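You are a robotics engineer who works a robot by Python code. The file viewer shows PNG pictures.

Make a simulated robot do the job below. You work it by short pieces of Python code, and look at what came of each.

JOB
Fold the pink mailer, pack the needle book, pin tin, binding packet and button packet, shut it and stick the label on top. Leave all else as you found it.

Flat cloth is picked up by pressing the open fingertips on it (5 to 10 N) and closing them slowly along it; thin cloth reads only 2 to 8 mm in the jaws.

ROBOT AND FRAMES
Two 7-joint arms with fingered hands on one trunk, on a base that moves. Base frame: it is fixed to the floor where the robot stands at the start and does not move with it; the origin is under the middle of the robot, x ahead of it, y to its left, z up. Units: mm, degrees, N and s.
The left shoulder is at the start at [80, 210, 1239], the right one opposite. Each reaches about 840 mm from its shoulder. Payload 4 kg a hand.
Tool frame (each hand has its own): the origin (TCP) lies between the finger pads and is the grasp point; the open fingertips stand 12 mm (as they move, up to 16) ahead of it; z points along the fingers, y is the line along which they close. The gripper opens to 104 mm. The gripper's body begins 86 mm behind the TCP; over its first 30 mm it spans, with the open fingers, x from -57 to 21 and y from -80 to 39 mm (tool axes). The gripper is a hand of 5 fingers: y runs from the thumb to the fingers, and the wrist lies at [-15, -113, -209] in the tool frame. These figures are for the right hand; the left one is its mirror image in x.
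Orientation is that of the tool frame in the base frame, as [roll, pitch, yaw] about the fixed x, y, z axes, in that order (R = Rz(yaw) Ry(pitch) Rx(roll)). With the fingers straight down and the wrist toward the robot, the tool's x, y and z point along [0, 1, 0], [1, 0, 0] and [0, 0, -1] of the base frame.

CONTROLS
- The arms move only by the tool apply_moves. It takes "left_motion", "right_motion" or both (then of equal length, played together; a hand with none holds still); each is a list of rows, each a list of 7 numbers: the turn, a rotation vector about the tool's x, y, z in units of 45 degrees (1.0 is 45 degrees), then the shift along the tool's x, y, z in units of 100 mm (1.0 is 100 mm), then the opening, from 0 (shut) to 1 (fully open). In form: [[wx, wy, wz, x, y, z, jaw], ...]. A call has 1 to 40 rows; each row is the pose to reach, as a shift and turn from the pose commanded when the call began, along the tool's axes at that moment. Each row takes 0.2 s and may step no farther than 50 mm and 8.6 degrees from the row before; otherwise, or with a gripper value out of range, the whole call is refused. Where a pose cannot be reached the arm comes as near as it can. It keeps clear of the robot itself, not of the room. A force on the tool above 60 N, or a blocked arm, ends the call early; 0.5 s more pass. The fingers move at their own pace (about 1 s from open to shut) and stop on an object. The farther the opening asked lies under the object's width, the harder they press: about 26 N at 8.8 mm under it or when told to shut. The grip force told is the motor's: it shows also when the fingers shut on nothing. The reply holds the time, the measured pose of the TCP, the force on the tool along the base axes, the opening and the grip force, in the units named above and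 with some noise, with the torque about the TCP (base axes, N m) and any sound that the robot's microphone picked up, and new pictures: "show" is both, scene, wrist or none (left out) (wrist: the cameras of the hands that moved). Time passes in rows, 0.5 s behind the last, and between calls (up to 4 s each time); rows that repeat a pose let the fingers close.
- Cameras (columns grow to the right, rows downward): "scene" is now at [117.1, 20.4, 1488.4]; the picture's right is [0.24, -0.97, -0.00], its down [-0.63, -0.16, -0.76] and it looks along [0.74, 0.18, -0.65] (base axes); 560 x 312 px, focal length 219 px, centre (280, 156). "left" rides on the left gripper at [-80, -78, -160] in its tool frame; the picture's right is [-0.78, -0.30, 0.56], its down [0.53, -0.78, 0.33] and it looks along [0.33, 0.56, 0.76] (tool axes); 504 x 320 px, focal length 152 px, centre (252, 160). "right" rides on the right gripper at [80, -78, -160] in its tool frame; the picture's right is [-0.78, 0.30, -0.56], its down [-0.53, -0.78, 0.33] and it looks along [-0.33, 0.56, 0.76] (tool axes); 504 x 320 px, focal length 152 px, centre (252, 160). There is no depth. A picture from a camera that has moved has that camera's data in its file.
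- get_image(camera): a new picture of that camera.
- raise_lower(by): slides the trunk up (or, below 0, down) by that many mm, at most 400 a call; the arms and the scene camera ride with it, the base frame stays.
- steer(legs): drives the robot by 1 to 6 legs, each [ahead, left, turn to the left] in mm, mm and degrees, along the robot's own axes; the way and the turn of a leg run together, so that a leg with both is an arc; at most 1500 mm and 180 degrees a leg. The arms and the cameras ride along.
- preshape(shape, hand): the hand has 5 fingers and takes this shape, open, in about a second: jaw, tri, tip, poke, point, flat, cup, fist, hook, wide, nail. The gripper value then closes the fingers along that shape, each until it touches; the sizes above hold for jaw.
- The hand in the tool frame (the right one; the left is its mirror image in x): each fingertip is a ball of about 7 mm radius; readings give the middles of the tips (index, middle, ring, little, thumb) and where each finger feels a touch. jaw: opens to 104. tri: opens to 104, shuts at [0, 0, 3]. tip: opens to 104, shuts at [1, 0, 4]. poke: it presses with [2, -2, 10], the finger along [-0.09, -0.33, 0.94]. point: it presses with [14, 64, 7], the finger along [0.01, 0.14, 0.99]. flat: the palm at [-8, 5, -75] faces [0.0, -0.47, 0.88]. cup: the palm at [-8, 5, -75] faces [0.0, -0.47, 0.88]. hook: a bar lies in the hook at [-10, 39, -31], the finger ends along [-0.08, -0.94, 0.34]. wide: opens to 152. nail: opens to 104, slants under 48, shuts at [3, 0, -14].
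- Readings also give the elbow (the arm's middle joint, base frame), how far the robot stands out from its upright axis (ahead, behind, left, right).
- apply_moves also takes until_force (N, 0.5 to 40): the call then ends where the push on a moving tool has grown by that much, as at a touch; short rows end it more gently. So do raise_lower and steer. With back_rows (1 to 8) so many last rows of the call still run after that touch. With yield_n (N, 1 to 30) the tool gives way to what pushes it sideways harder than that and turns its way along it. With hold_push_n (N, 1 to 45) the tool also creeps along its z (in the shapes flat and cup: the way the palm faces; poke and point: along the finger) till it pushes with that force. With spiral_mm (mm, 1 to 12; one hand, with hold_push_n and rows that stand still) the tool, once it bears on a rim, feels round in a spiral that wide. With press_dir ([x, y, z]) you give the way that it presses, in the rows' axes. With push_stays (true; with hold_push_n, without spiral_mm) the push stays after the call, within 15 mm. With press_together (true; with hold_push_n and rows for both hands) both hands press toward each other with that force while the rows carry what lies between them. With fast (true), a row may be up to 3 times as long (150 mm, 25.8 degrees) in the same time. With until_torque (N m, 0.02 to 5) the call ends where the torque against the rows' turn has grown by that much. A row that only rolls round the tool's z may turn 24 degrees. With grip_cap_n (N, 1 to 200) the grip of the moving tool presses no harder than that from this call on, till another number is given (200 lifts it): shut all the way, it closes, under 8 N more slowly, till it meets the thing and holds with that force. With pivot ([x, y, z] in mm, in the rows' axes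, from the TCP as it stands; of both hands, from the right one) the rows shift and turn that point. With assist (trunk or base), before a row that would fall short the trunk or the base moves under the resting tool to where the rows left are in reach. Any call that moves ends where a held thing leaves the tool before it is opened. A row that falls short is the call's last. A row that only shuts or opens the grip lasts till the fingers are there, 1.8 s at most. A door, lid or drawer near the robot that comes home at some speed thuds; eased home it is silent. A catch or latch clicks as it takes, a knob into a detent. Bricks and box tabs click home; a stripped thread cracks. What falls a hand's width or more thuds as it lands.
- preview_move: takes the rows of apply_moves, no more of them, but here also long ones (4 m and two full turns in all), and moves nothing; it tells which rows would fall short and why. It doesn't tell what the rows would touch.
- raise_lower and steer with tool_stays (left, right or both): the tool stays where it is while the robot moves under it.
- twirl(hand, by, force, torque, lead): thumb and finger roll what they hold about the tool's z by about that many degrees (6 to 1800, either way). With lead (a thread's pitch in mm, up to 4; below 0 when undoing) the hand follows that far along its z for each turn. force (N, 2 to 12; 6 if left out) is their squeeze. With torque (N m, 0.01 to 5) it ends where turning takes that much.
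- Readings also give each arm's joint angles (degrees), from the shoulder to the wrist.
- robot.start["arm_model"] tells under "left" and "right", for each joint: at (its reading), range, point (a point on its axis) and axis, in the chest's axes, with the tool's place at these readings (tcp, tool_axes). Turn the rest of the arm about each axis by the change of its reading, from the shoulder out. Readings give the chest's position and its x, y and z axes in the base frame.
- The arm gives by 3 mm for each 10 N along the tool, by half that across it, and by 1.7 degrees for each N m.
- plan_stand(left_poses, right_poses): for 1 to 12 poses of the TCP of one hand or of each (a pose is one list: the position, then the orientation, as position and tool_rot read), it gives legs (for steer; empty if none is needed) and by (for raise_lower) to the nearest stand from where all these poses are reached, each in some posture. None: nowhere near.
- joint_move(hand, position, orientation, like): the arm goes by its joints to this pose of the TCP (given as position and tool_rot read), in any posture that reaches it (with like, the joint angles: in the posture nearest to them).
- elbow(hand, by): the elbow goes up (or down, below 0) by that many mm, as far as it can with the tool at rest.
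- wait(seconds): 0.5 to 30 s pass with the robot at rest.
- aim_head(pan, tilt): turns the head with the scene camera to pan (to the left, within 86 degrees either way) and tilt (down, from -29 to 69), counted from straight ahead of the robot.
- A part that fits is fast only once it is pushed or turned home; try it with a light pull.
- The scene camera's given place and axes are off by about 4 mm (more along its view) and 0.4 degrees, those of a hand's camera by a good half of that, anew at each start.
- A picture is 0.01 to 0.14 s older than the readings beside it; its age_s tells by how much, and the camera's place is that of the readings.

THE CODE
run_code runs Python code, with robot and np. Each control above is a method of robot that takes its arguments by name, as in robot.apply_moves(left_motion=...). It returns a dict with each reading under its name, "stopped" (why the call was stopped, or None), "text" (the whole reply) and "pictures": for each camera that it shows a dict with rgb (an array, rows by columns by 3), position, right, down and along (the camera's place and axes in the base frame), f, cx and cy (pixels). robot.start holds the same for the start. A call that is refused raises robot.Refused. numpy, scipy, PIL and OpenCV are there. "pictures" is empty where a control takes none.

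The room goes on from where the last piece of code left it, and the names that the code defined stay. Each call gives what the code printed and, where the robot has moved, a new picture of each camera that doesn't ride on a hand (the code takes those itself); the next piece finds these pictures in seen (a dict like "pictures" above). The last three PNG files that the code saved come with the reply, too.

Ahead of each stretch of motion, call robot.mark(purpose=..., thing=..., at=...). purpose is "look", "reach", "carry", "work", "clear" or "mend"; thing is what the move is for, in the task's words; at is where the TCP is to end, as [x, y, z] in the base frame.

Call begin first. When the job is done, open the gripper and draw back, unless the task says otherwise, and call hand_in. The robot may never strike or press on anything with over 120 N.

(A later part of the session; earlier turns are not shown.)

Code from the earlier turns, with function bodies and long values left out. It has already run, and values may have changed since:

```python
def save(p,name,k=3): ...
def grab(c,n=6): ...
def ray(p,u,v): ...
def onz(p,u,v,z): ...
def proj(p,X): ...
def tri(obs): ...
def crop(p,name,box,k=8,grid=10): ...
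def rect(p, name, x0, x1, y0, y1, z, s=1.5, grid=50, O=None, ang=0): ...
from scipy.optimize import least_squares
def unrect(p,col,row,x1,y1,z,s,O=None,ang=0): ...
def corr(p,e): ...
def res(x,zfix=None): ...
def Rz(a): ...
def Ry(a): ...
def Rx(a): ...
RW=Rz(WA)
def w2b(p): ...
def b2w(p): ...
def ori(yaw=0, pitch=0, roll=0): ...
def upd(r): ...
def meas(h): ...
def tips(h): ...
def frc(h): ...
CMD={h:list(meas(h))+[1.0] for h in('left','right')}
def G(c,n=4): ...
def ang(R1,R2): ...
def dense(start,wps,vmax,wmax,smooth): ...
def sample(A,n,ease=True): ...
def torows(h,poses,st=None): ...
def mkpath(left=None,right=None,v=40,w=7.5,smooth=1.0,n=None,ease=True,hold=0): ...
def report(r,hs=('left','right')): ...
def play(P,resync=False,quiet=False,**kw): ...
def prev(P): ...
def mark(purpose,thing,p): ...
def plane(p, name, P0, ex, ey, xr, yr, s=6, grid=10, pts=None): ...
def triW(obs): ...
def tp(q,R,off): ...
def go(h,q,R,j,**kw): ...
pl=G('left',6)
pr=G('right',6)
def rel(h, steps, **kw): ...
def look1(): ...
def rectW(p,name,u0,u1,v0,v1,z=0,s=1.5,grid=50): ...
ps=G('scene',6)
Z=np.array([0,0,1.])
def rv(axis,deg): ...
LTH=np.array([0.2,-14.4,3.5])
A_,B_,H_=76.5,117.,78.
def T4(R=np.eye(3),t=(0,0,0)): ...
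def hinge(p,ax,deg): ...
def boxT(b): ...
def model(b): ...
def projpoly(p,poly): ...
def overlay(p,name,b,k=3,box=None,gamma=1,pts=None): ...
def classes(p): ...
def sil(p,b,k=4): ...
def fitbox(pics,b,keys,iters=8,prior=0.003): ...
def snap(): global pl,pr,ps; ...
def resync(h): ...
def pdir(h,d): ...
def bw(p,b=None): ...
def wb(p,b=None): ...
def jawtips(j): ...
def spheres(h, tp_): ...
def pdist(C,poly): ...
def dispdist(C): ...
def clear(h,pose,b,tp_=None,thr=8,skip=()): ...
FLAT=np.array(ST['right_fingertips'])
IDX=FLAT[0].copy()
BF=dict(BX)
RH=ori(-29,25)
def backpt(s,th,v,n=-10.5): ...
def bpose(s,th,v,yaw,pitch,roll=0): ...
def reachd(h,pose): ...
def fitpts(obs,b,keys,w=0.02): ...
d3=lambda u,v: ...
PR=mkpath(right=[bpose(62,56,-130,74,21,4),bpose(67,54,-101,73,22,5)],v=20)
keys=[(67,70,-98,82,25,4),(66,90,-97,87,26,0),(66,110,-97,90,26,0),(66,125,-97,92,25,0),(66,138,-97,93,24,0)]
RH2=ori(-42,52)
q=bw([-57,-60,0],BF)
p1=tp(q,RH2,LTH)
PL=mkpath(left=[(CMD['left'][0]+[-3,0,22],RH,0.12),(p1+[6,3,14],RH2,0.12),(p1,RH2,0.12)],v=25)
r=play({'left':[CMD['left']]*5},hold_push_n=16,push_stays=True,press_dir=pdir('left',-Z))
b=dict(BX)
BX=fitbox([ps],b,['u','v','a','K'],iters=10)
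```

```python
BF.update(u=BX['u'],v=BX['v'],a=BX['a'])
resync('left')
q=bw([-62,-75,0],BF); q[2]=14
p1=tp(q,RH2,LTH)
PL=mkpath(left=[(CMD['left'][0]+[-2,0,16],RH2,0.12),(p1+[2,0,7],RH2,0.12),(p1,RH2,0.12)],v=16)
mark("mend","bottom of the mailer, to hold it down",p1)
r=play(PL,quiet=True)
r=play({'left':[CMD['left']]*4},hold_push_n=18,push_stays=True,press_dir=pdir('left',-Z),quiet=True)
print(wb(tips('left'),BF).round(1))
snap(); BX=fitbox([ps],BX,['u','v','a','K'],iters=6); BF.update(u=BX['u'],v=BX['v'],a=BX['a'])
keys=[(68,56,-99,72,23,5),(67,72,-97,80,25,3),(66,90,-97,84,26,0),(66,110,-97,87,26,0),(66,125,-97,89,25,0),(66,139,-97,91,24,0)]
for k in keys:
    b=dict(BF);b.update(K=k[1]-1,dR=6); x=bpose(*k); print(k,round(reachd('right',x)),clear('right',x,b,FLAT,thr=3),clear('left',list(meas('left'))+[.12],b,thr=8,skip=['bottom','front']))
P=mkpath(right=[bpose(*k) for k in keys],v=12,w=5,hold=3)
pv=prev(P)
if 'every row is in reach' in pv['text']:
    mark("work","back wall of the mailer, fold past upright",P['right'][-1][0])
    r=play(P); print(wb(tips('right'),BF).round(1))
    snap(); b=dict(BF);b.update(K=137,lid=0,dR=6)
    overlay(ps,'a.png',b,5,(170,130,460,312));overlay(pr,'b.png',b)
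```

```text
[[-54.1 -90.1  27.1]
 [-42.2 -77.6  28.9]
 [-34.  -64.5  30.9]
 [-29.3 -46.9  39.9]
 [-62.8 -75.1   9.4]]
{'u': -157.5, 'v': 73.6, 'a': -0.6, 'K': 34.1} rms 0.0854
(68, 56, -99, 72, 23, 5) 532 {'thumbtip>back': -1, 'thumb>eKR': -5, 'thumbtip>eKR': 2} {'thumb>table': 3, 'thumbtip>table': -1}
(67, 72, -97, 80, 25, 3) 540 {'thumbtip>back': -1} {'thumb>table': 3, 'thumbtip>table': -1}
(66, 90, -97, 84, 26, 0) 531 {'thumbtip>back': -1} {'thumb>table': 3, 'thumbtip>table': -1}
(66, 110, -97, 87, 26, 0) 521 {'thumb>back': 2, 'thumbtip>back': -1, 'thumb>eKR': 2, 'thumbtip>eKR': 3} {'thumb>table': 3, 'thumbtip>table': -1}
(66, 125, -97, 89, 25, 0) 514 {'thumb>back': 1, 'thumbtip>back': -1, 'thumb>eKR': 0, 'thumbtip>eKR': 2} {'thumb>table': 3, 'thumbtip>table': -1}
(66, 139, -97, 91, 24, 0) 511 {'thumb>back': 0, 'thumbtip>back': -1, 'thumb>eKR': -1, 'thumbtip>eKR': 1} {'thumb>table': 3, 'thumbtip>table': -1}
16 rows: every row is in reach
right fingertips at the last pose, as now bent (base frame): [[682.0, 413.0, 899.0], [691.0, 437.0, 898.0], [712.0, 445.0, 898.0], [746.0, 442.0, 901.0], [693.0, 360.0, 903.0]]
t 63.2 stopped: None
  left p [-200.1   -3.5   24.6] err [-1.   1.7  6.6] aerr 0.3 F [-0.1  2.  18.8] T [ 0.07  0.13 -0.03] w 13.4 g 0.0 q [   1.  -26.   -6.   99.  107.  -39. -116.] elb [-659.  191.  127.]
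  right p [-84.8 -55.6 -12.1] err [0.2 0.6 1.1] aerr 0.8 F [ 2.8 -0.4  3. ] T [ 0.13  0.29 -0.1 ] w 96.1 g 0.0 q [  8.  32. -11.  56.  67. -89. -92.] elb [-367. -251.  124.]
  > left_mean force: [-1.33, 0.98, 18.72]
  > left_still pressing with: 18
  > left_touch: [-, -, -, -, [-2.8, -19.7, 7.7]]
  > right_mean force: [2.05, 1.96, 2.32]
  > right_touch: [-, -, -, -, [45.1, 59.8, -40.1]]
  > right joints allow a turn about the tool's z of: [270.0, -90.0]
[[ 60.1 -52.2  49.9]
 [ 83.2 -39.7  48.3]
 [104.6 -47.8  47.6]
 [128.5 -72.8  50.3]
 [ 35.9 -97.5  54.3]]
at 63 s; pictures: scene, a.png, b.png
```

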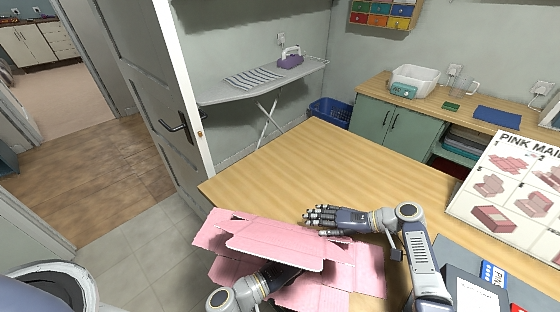

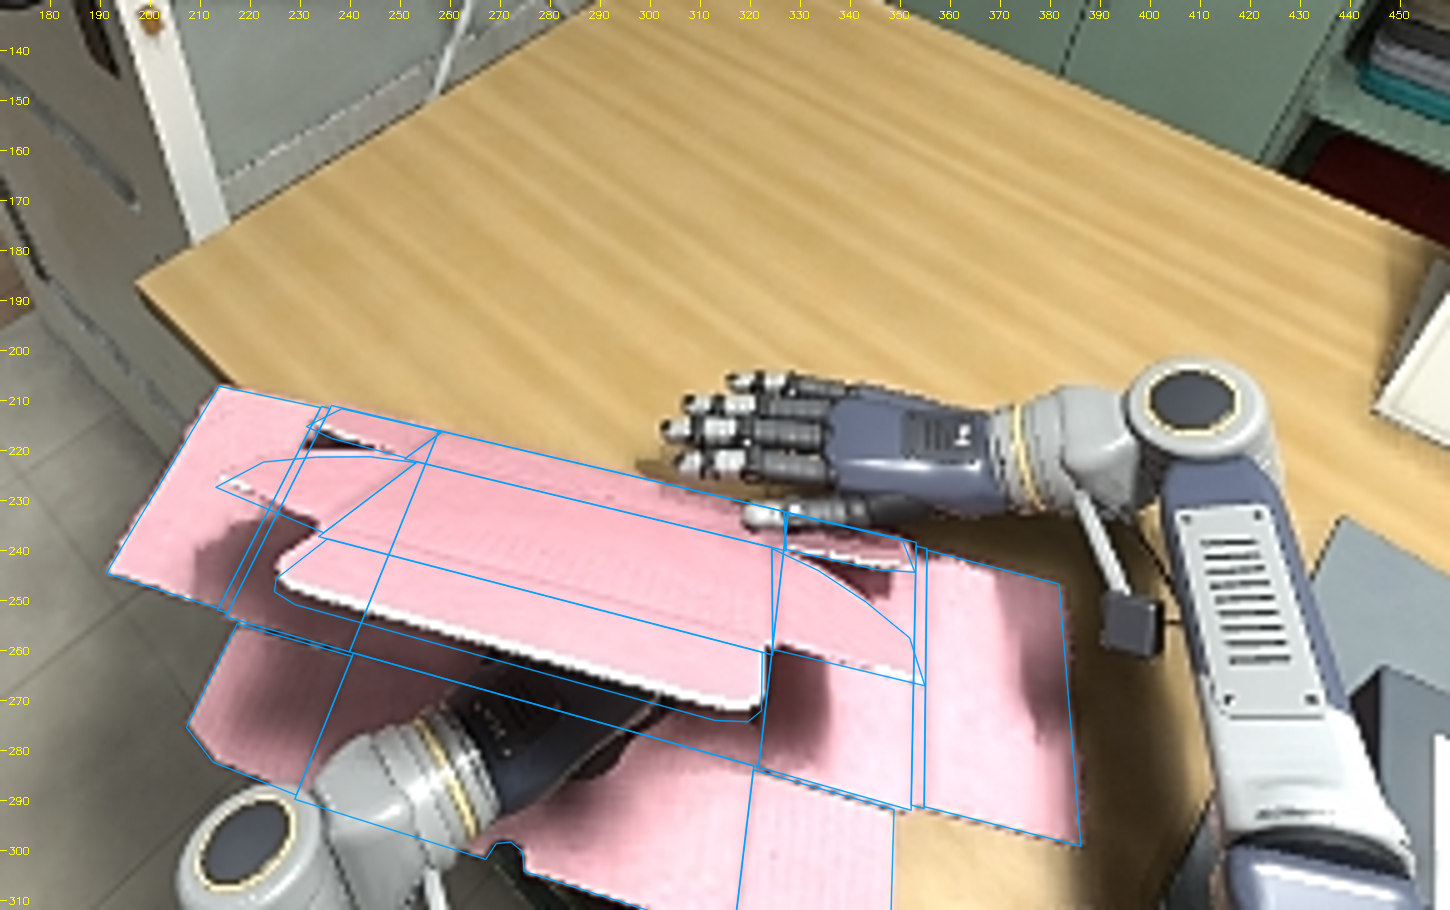

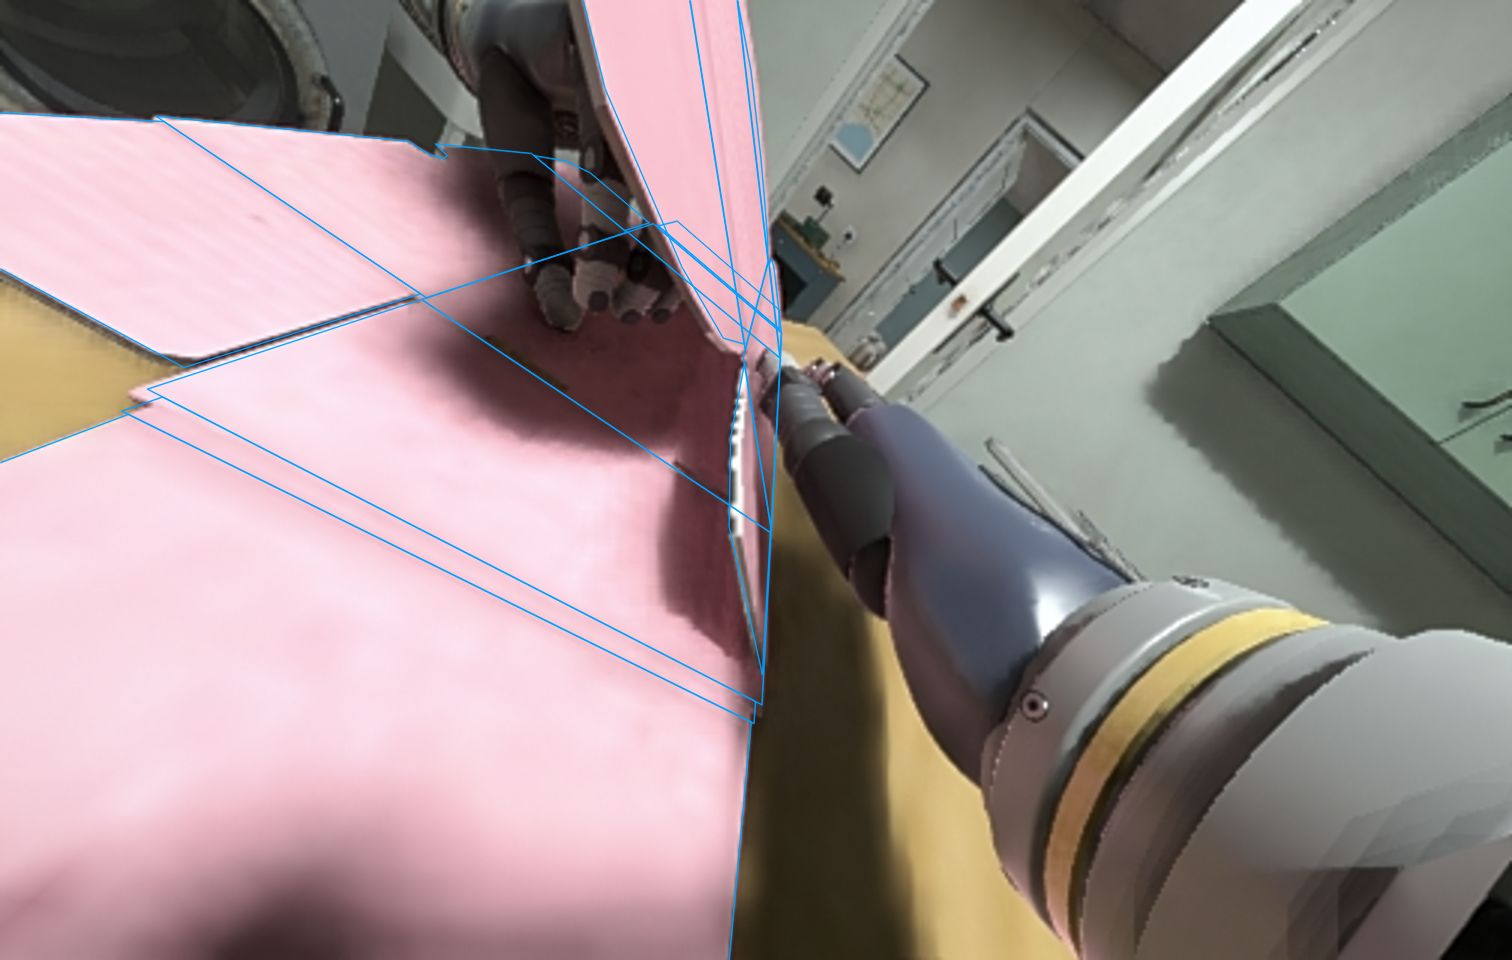

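```python
for i in range(2):
    r=robot.wait(seconds=2); upd(r); print(r['time'],(np.array(r['right_mean force'])@RW).round(2),(np.array(r['left_mean force'])@RW).round(2),r.get('left_touch'),r.get('right_touch'))
snap(); b=dict(BF);b.update(K=135,lid=0,dR=6)
pl['rgb']=255*(pl['rgb']/255)**0.7
overlay(pl,'a.png',b);
```

```text
65.2 [ 1.58 -0.34  3.26] [ 0.59  1.32 17.67] [None, None, None, None, [-4.0, -17.9, 10.7]] [None, None, None, None, [42.6, 56.7, -40.9]]
67.2 [ 0.95 -0.42  1.53] [ 0.04  1.79 17.57] [None, None, None, None, [-3.8, -20.9, 4.6]] [None, None, None, None, [38.9, 60.6, -40.4]]
at 67 s; pictures: scene, a.png
```

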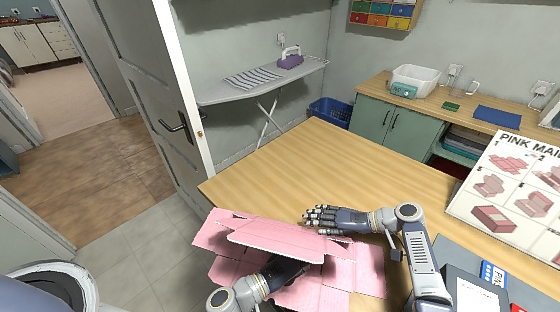

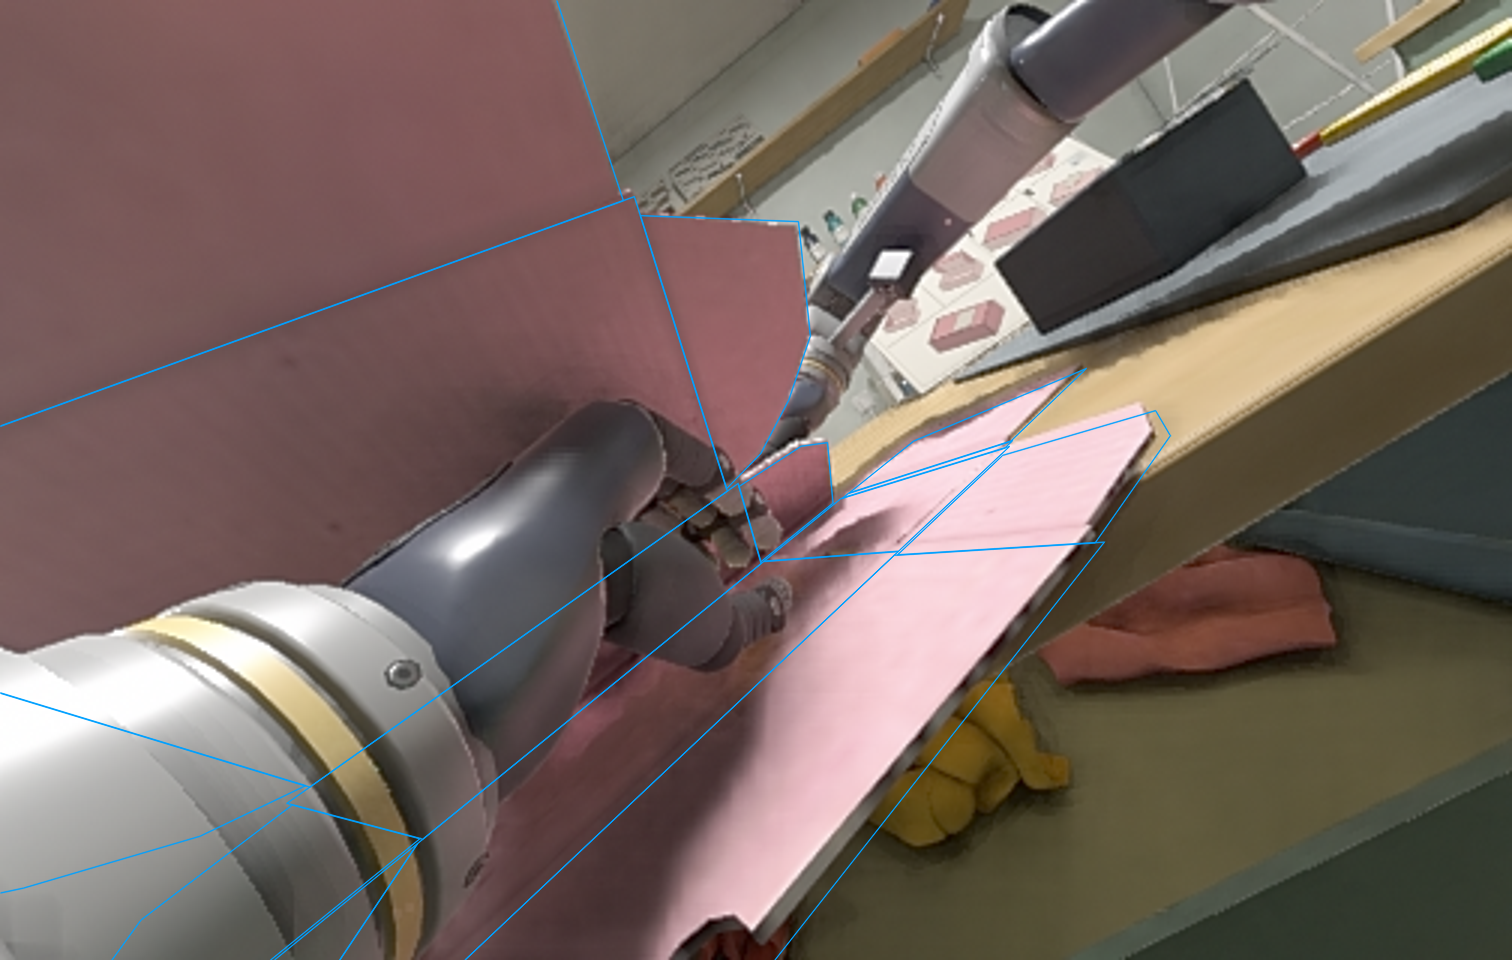

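```python
r=robot.wait(seconds=2); upd(r); print(r['time'],(np.array(r['right_mean force'])@RW).round(2),(np.array(r['left_mean force'])@RW).round(2),r.get('left_touch'),r.get('right_touch'),r['right_torque'])
print(wb(tips('right'),BF).round(1))
snap(); b=dict(BF);b.update(K=133,lid=0,dR=6)
overlay(ps,'a.png',b,5,(170,130,460,312));overlay(pr,'b.png',b);
```

```text
69.2 [ 1.58 -0.29  0.99] [-0.87  2.11 17.07] [None, None, None, None, [-2.8, -19.8, 4.2]] [None, None, None, None, [41.1, 54.7, -41.7]] [-0.02, 0.11, -0.02]
[[ 59.7 -52.7  49.6]
 [ 82.7 -40.2  48.1]
 [104.2 -48.3  47.5]
 [128.1 -73.2  50.4]
 [ 40.4 -96.9  52.9]]
at 69 s; pictures: scene, a.png, b.png
```

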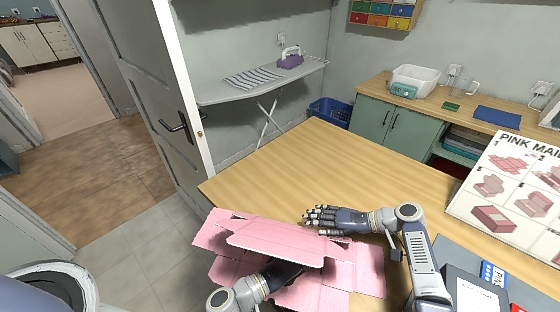

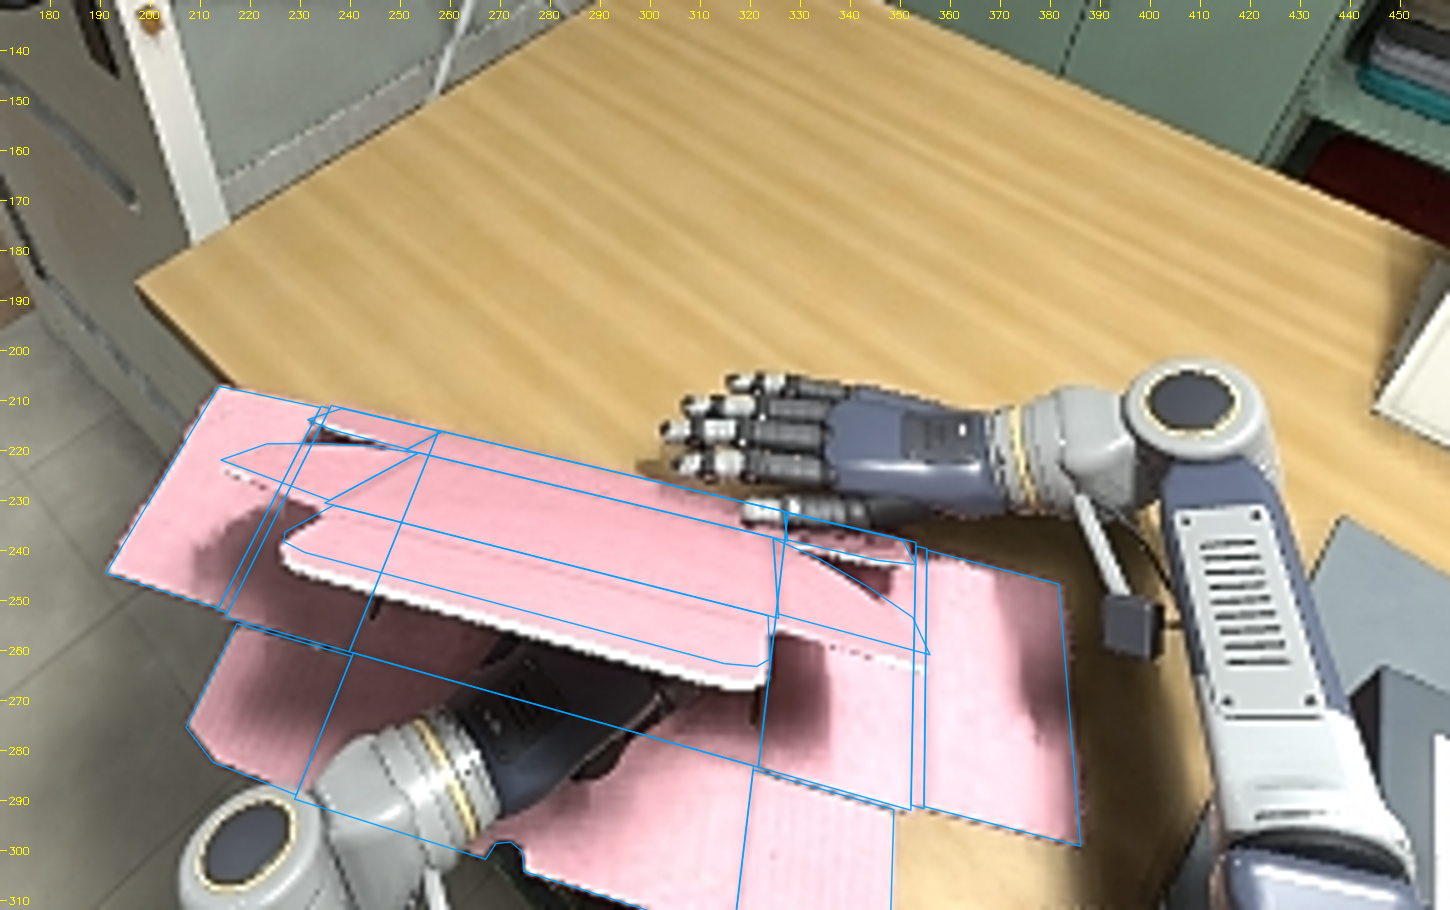

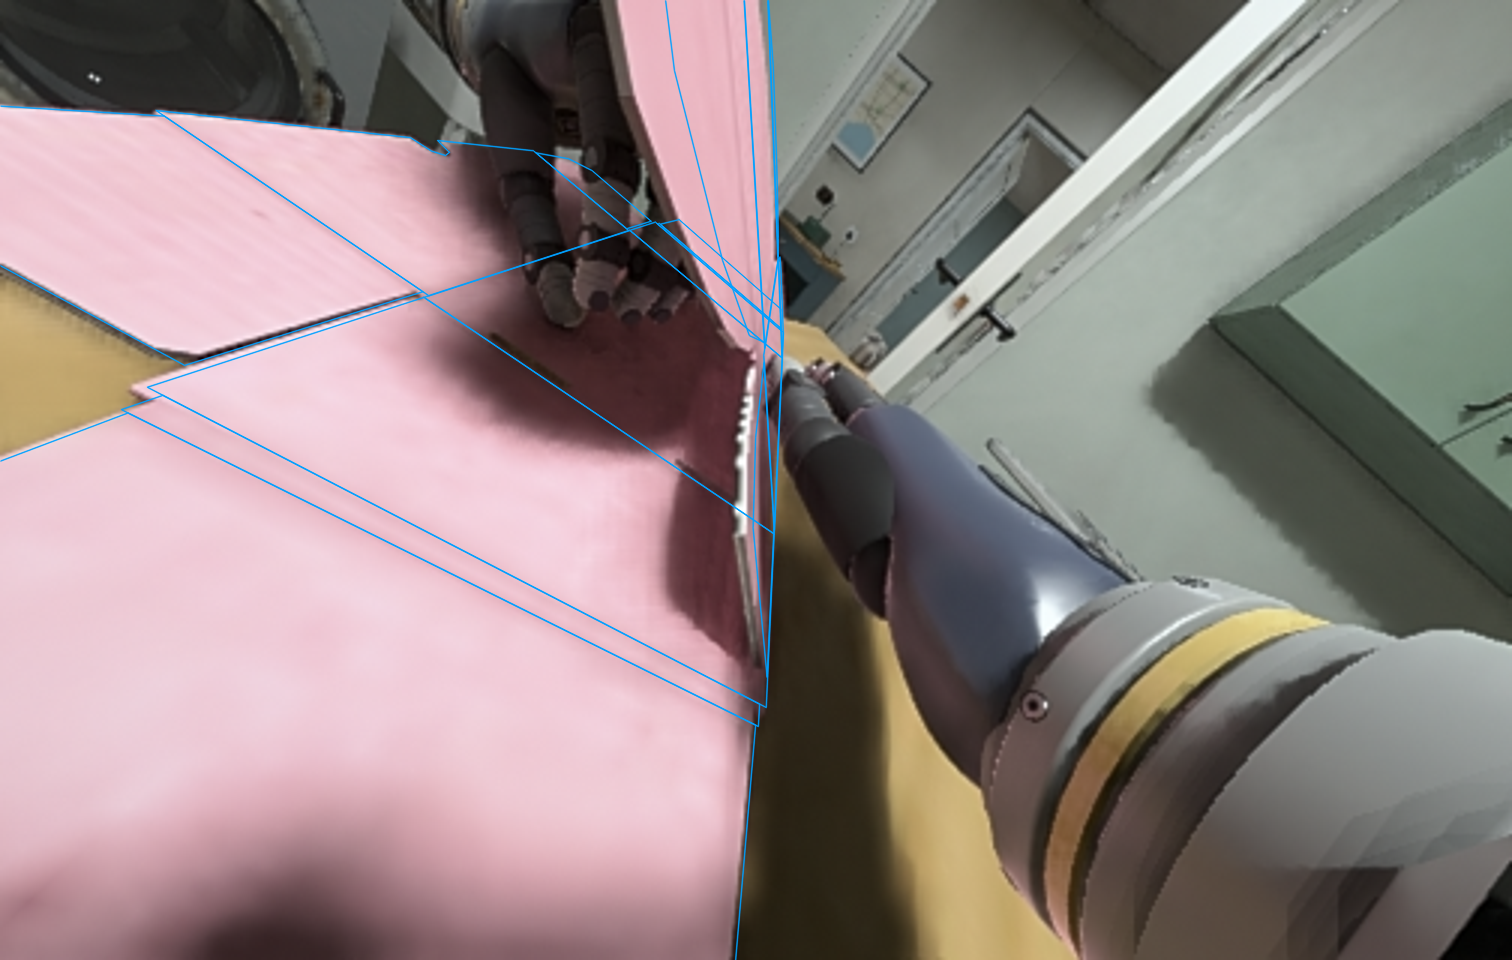

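```python
keys=[(66,120,-97,88,25,0),(66,98,-98,85,26,0),(64,80,-104,83,25,0),(58,66,-112,80,23,0)]
P=mkpath(right=[bpose(*k) for k in keys],v=16,w=5,hold=2)
mark("clear","back wall of the mailer",P['right'][-1][0])
r=play(P); print(wb(tips('right'),BF).round(1))
snap(); b=dict(BF);b.update(K=78,lid=0,dR=6)
BX=fitbox([ps],b,['u','v','a','K'],iters=10)
overlay(ps,'a.png',BX,5,(170,100,460,310));overlay(pr,'b.png',BX);
```

```text
t 71.3 stopped: None
  left p [-200.    -5.6   23. ] err [-0.9 -0.4  5. ] aerr 0.2 F [-0.6  1.5 17.6] T [0.09 0.13 0.  ] w 14.4 g 0.1 q [   1.  -26.   -6.   99.  107.  -39. -116.] elb [-656.  189.  128.]
  right p [-14.9 -80.  -14.4] err [1.2 0.3 0.7] aerr 0.5 F [0.9 0.1 0. ] T [-0.    0.01  0.01] w 96.1 g 0.1 q [  8.  39.  -8.  45.  66. -80. -92.] elb [-334. -257.  144.]
  > left_mean force: [-1.16, -0.01, 17.81]
  > left_still pressing with: 18
  > left_touch: [-, -, -, -, [-3.4, -21.3, 5.2]]
  > right_mean force: [-0.06, -0.28, -0.42]
  > right joints allow a turn about the tool's z of: [220.0, -40.0]
[[ 144.8  -73.1   45.9]
 [ 169.9  -65.3   44.2]
 [ 189.3  -77.3   43.8]
 [ 208.  -106.3   47.3]
 [ 109.8 -113.1   49.7]]
{'u': -158.0, 'v': 72.6, 'a': -0.8, 'K': 71.1} rms 0.0818
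at 71 s; pictures: scene, a.png, b.png
```

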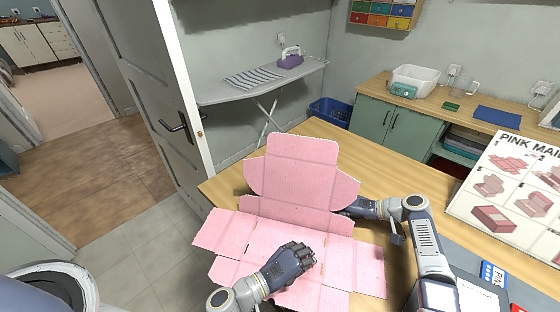

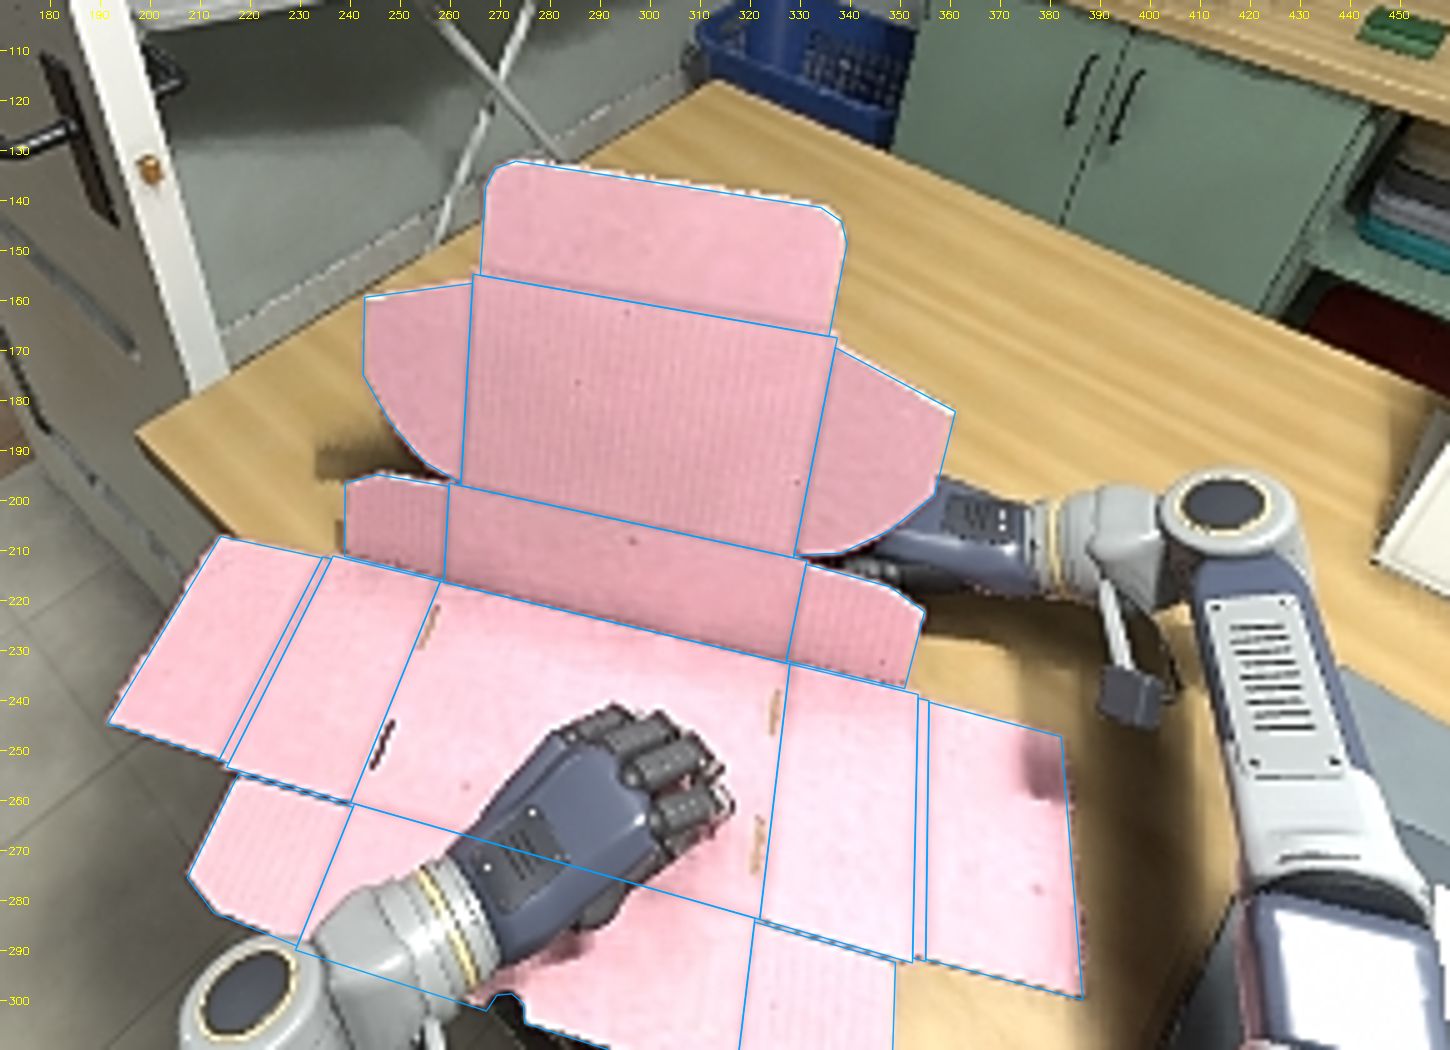

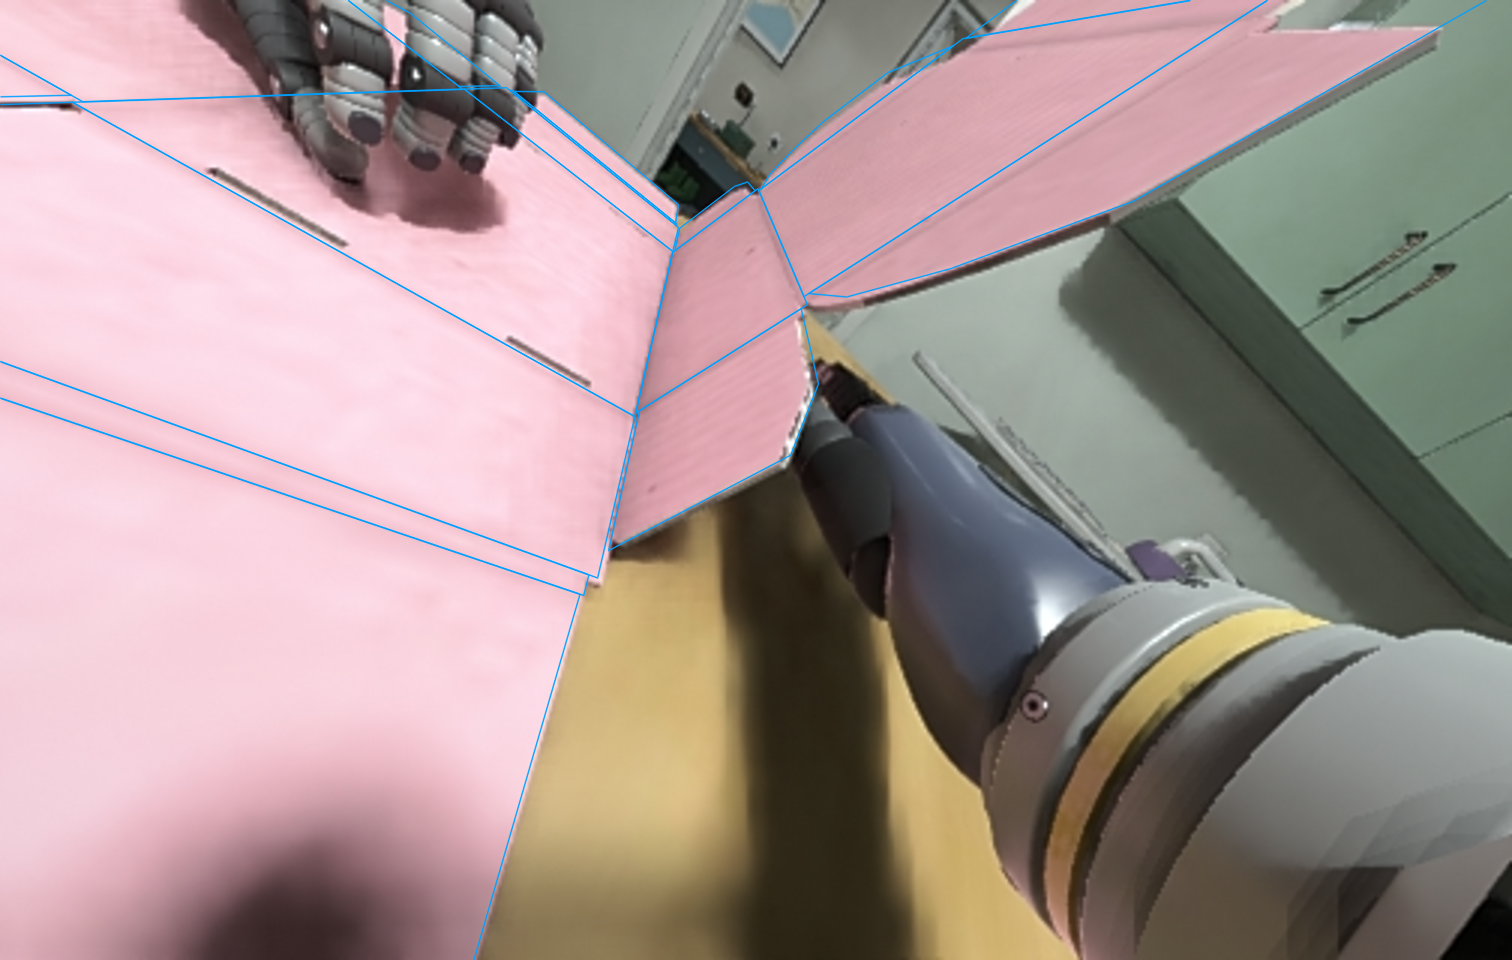

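```python
def frames(b):
    # per panel: origin, hinge-parallel axis, outward axis (away from hinge), inner normal
    T=boxT(b);E=114.5;o={}
    def put(n,M,p,a,e): o[n]=(M[:3,:3]@np.array(p,float)+M[:3,3],M[:3,:3]@np.array(a,float),M[:3,:3]@np.array(e,float),M[:3,2])
    TF=T@hinge((-A_,0,0),(0,1,0),b['F']); put('front',TF,(-A_,0,0),(0,1,0),(-1,0,0))
    TK=T@hinge((A_,0,0),(0,-1,0),b['K']); put('back',TK,(A_,0,0),(0,1,0),(1,0,0))
    U1=A_+78.5; TL=TK@hinge((U1,0,0),(0,-1,0),b['lid']); put('lid',TL,(U1,0,0),(0,1,0),(1,0,0))
    U2=U1+148; put('tuck',TL@hinge((U2,0,0),(0,-1,0),b['tuck']),(U2,0,0),(0,1,0),(1,0,0))
    for s,n in((1,'L'),(-1,'R')):
        put('eF'+n,TF@hinge((0,s*E,0),(s,0,0),b['eF'+n]),(-A_,s*E,0),(-1,0,0),(0,s,0))
        put('eK'+n,TK@hinge((0,s*E,0),(s,0,0),b['eK'+n]),(A_,s*E,0),(1,0,0),(0,s,0))
        put('d'+n,TL@hinge((0,s*106.5,0),(s,0,0),b['d'+n]),(U1,s*106.5,0),(1,0,0),(0,s,0))
        To=T@hinge((0,s*B_,0),(s,0,0),b['o'+n]); put('o'+n,To,(0,s*B_,0),(1,0,0),(0,s,0))
        Ti=To@hinge((0,s*195.5,0),(s,0,0),b['s'+n])@hinge((0,s*202,0),(s,0,0),b['i'+n]); put('i'+n,Ti,(0,s*202,0),(1,0,0),(0,s,0))
    return o
def pushpose(h,b,panel,a,e,R,ref,j,tp_=None,only=None):
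    # tool point ref at panel coords (a,e); hand comes from the panel's outer side until it touches
    o,ea,ee,n=frames(b)[panel]; poly=model(b)[panel]
    N,C,r=spheres(h,jawtips(j) if tp_ is None else tp_)
    if only: 
        k=[i for i,x in enumerate(N) if x.startswith(only)]; C=C[k];r=r[k]
    for d in np.arange(-70,5,0.5):
        p=o+a*ea+e*ee+d*n-R@ref
        if (pdist(p+C@R.T,poly)-1-r).min()<0: break
    return (p,R,j)
snap(); BX=fitbox([ps],BX,['u','v','a','K'],iters=6)
BF.update(u=BX['u'],v=BX['v'],a=BX['a'],dR=6)
MID=FLAT[1]
seq=[]
for ph,e,yaw,ref in[(0,52,72,IDX),(25,52,66,IDX),(55,52,60,IDX),(85,54,54,IDX),(110,56,50,MID),(135,55,46,MID),(152,54,42,MID)]:
    b=dict(BF); b.update(eKR=ph,K=71+(17*np.cos(np.radians(ph)) if ph>0 else 0))
    x=pushpose('right',b,'eKR',34,e,ori(yaw,18),ref,1.0,FLAT,only=('index','middle','ring'))
    seq.append(x); print(ph,wb(x[0]+x[1]@IDX,BF).round(),wb(x[0]+x[1]@MID,BF).round(),clear('right',x,b,FLAT,thr=4))
```

```text
{'u': -157.9, 'v': 72.5, 'a': -0.8, 'K': 71.1} rms 0.0818
0 [ 104. -167.   26.] [ 130. -162.   25.] {'index>eKR': 0, 'wrist>disp': 0}
25 [  63. -165.   35.] [  89. -163.   33.] {'index>eKR': 0, 'indextip>eKR': 0}
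55 [  44. -151.   40.] [  70. -152.   38.] {'indextip>eKR': 0}
85 [  36. -127.   48.] [  62. -131.   47.] {'indextip>eKR': 0}
110 [ 15. -97.  56.] [  41. -102.   54.] {'middletip>eKR': 0}
135 [ 31. -74.  54.] [ 56. -81.  52.] {'middletip>eKR': 0}
152 [ 45. -61.  48.] [ 69. -71.  46.] {'middletip>eKR': 0}
at 71 s; pictures: none, as the robot has not moved
```

```python
seq=[]
for ph,e,yaw,ref in[(0,50,70,IDX),(25,51,65,IDX),(55,52,60,IDX),(85,53,54,IDX),(110,54,50,MID),(135,54,46,MID),(153,53,42,MID)]:
    b=dict(BF); b.update(eKR=ph,K=71+(17*np.cos(np.radians(ph)) if ph>0 else 0))
    x=pushpose('right',b,'eKR',36,e,ori(yaw,9),ref,1.0,FLAT,only=('index','middle','ring'))
    seq.append(x); print(ph,wb(x[0]+x[1]@IDX,BF).round(),wb(x[0]+x[1]@MID,BF).round(),clear('right',x,b,FLAT,thr=4))
R0_=ori(73,10); x0=(tp(bw([130,-176,36],BF),R0_,IDX),R0_,1.0)
P1=mkpath(right=[x0],v=30)
for x in P1['right']: print(clear('right',x,BX,FLAT,thr=4))
P=mkpath(right=[x0]+seq,v=18,w=5,hold=3,smooth=0.7)
pv=prev(P)
if 'every row is in reach' in pv['text']:
    mark("work","right back ear of the mailer, fold in",P['right'][-1][0])
    r=play(P); print(wb(tips('right'),BF).round(1))
    snap(); b=dict(BF);b.update(K=57,eKR=150)
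    b=fitbox([ps],b,['u','v','a','K'],iters=8)
    overlay(ps,'a.png',b,6,(220,110,440,290));overlay(pr,'b.png',b);overlay(pl,'c.png',b,gamma=.8)
```

```text
0 [ 108. -165.   27.] [ 134. -162.   24.] {'index>eKR': 0}
25 [  64. -164.   37.] [  90. -163.   33.] {'index>eKR': 0, 'indextip>eKR': -1}
55 [  45. -151.   42.] [  70. -153.   38.] {'indextip>eKR': 0}
85 [  38. -127.   50.] [  63. -131.   46.] {'indextip>eKR': 0}
110 [ 18. -97.  59.] [  43. -104.   55.] {'middletip>eKR': 0}
135 [ 33. -74.  57.] [ 58. -82.  53.] {'middletip>eKR': 0}
153 [ 47. -61.  51.] [ 71. -71.  47.] {'middletip>eKR': 0}
{}
{'thumb>eKR': 4, 'thumbtip>eKR': 1}
{'thumb>eKR': -1, 'thumbtip>eKR': -3}
{'thumbtip>eKR': -7}
{'thumbtip>eKR': 2}
{}
25 rows: every row is in reach
right fingertips at the last pose, as now bent (base frame): [[680.0, 396.0, 903.0], [704.0, 404.0, 898.0], [724.0, 394.0, 901.0], [745.0, 368.0, 910.0], [647.0, 356.0, 918.0]]
t 77.3 stopped: None
  left p [-200.1   -5.5   23. ] err [-1.1 -0.3  5. ] aerr 0.3 F [ 0.3  0.2 17.8] T [ 0.06  0.16 -0.02] w 14.1 g 0.0 q [   1.  -26.   -6.   99.  108.  -39. -116.] elb [-659.  191.  127.]
  right p [-169.4  -57.8   12. ] err [ 1.5  1.8 -0.8] aerr 0.5 F [-0.3  0.8  0.3] T [ 0.04 -0.04  0.06] w 0.0 g 0.0 q [  9.  -3. -22. 110.  22. -67. -30.] elb [-539. -229.   90.]
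  > left_mean force: [0.05, 0.99, 17.08]
  > left_still pressing with: 18
  > left_touch: [-, -, -, -, [-2.8, -20.9, 6.0]]
  > right_mean force: [-0.24, -0.33, 0.35]
  > right_touch: [-, [-15.0, 113.9, -18.0], -, -, -]
  > right joints allow a turn about the tool's z of: [110.0, -210.0]
[[  48.1  -59.6   51.7]
 [  72.1  -69.2   47.1]
 [  80.3  -90.5   48.8]
 [  78.7 -123.8   58.3]
 [  -2.1  -67.4   65.8]]
{'u': -158.7, 'v': 74.0, 'a': -0.8, 'K': 53.6} rms 0.0791
at 77 s; pictures: scene, a.png, b.png, c.png
```

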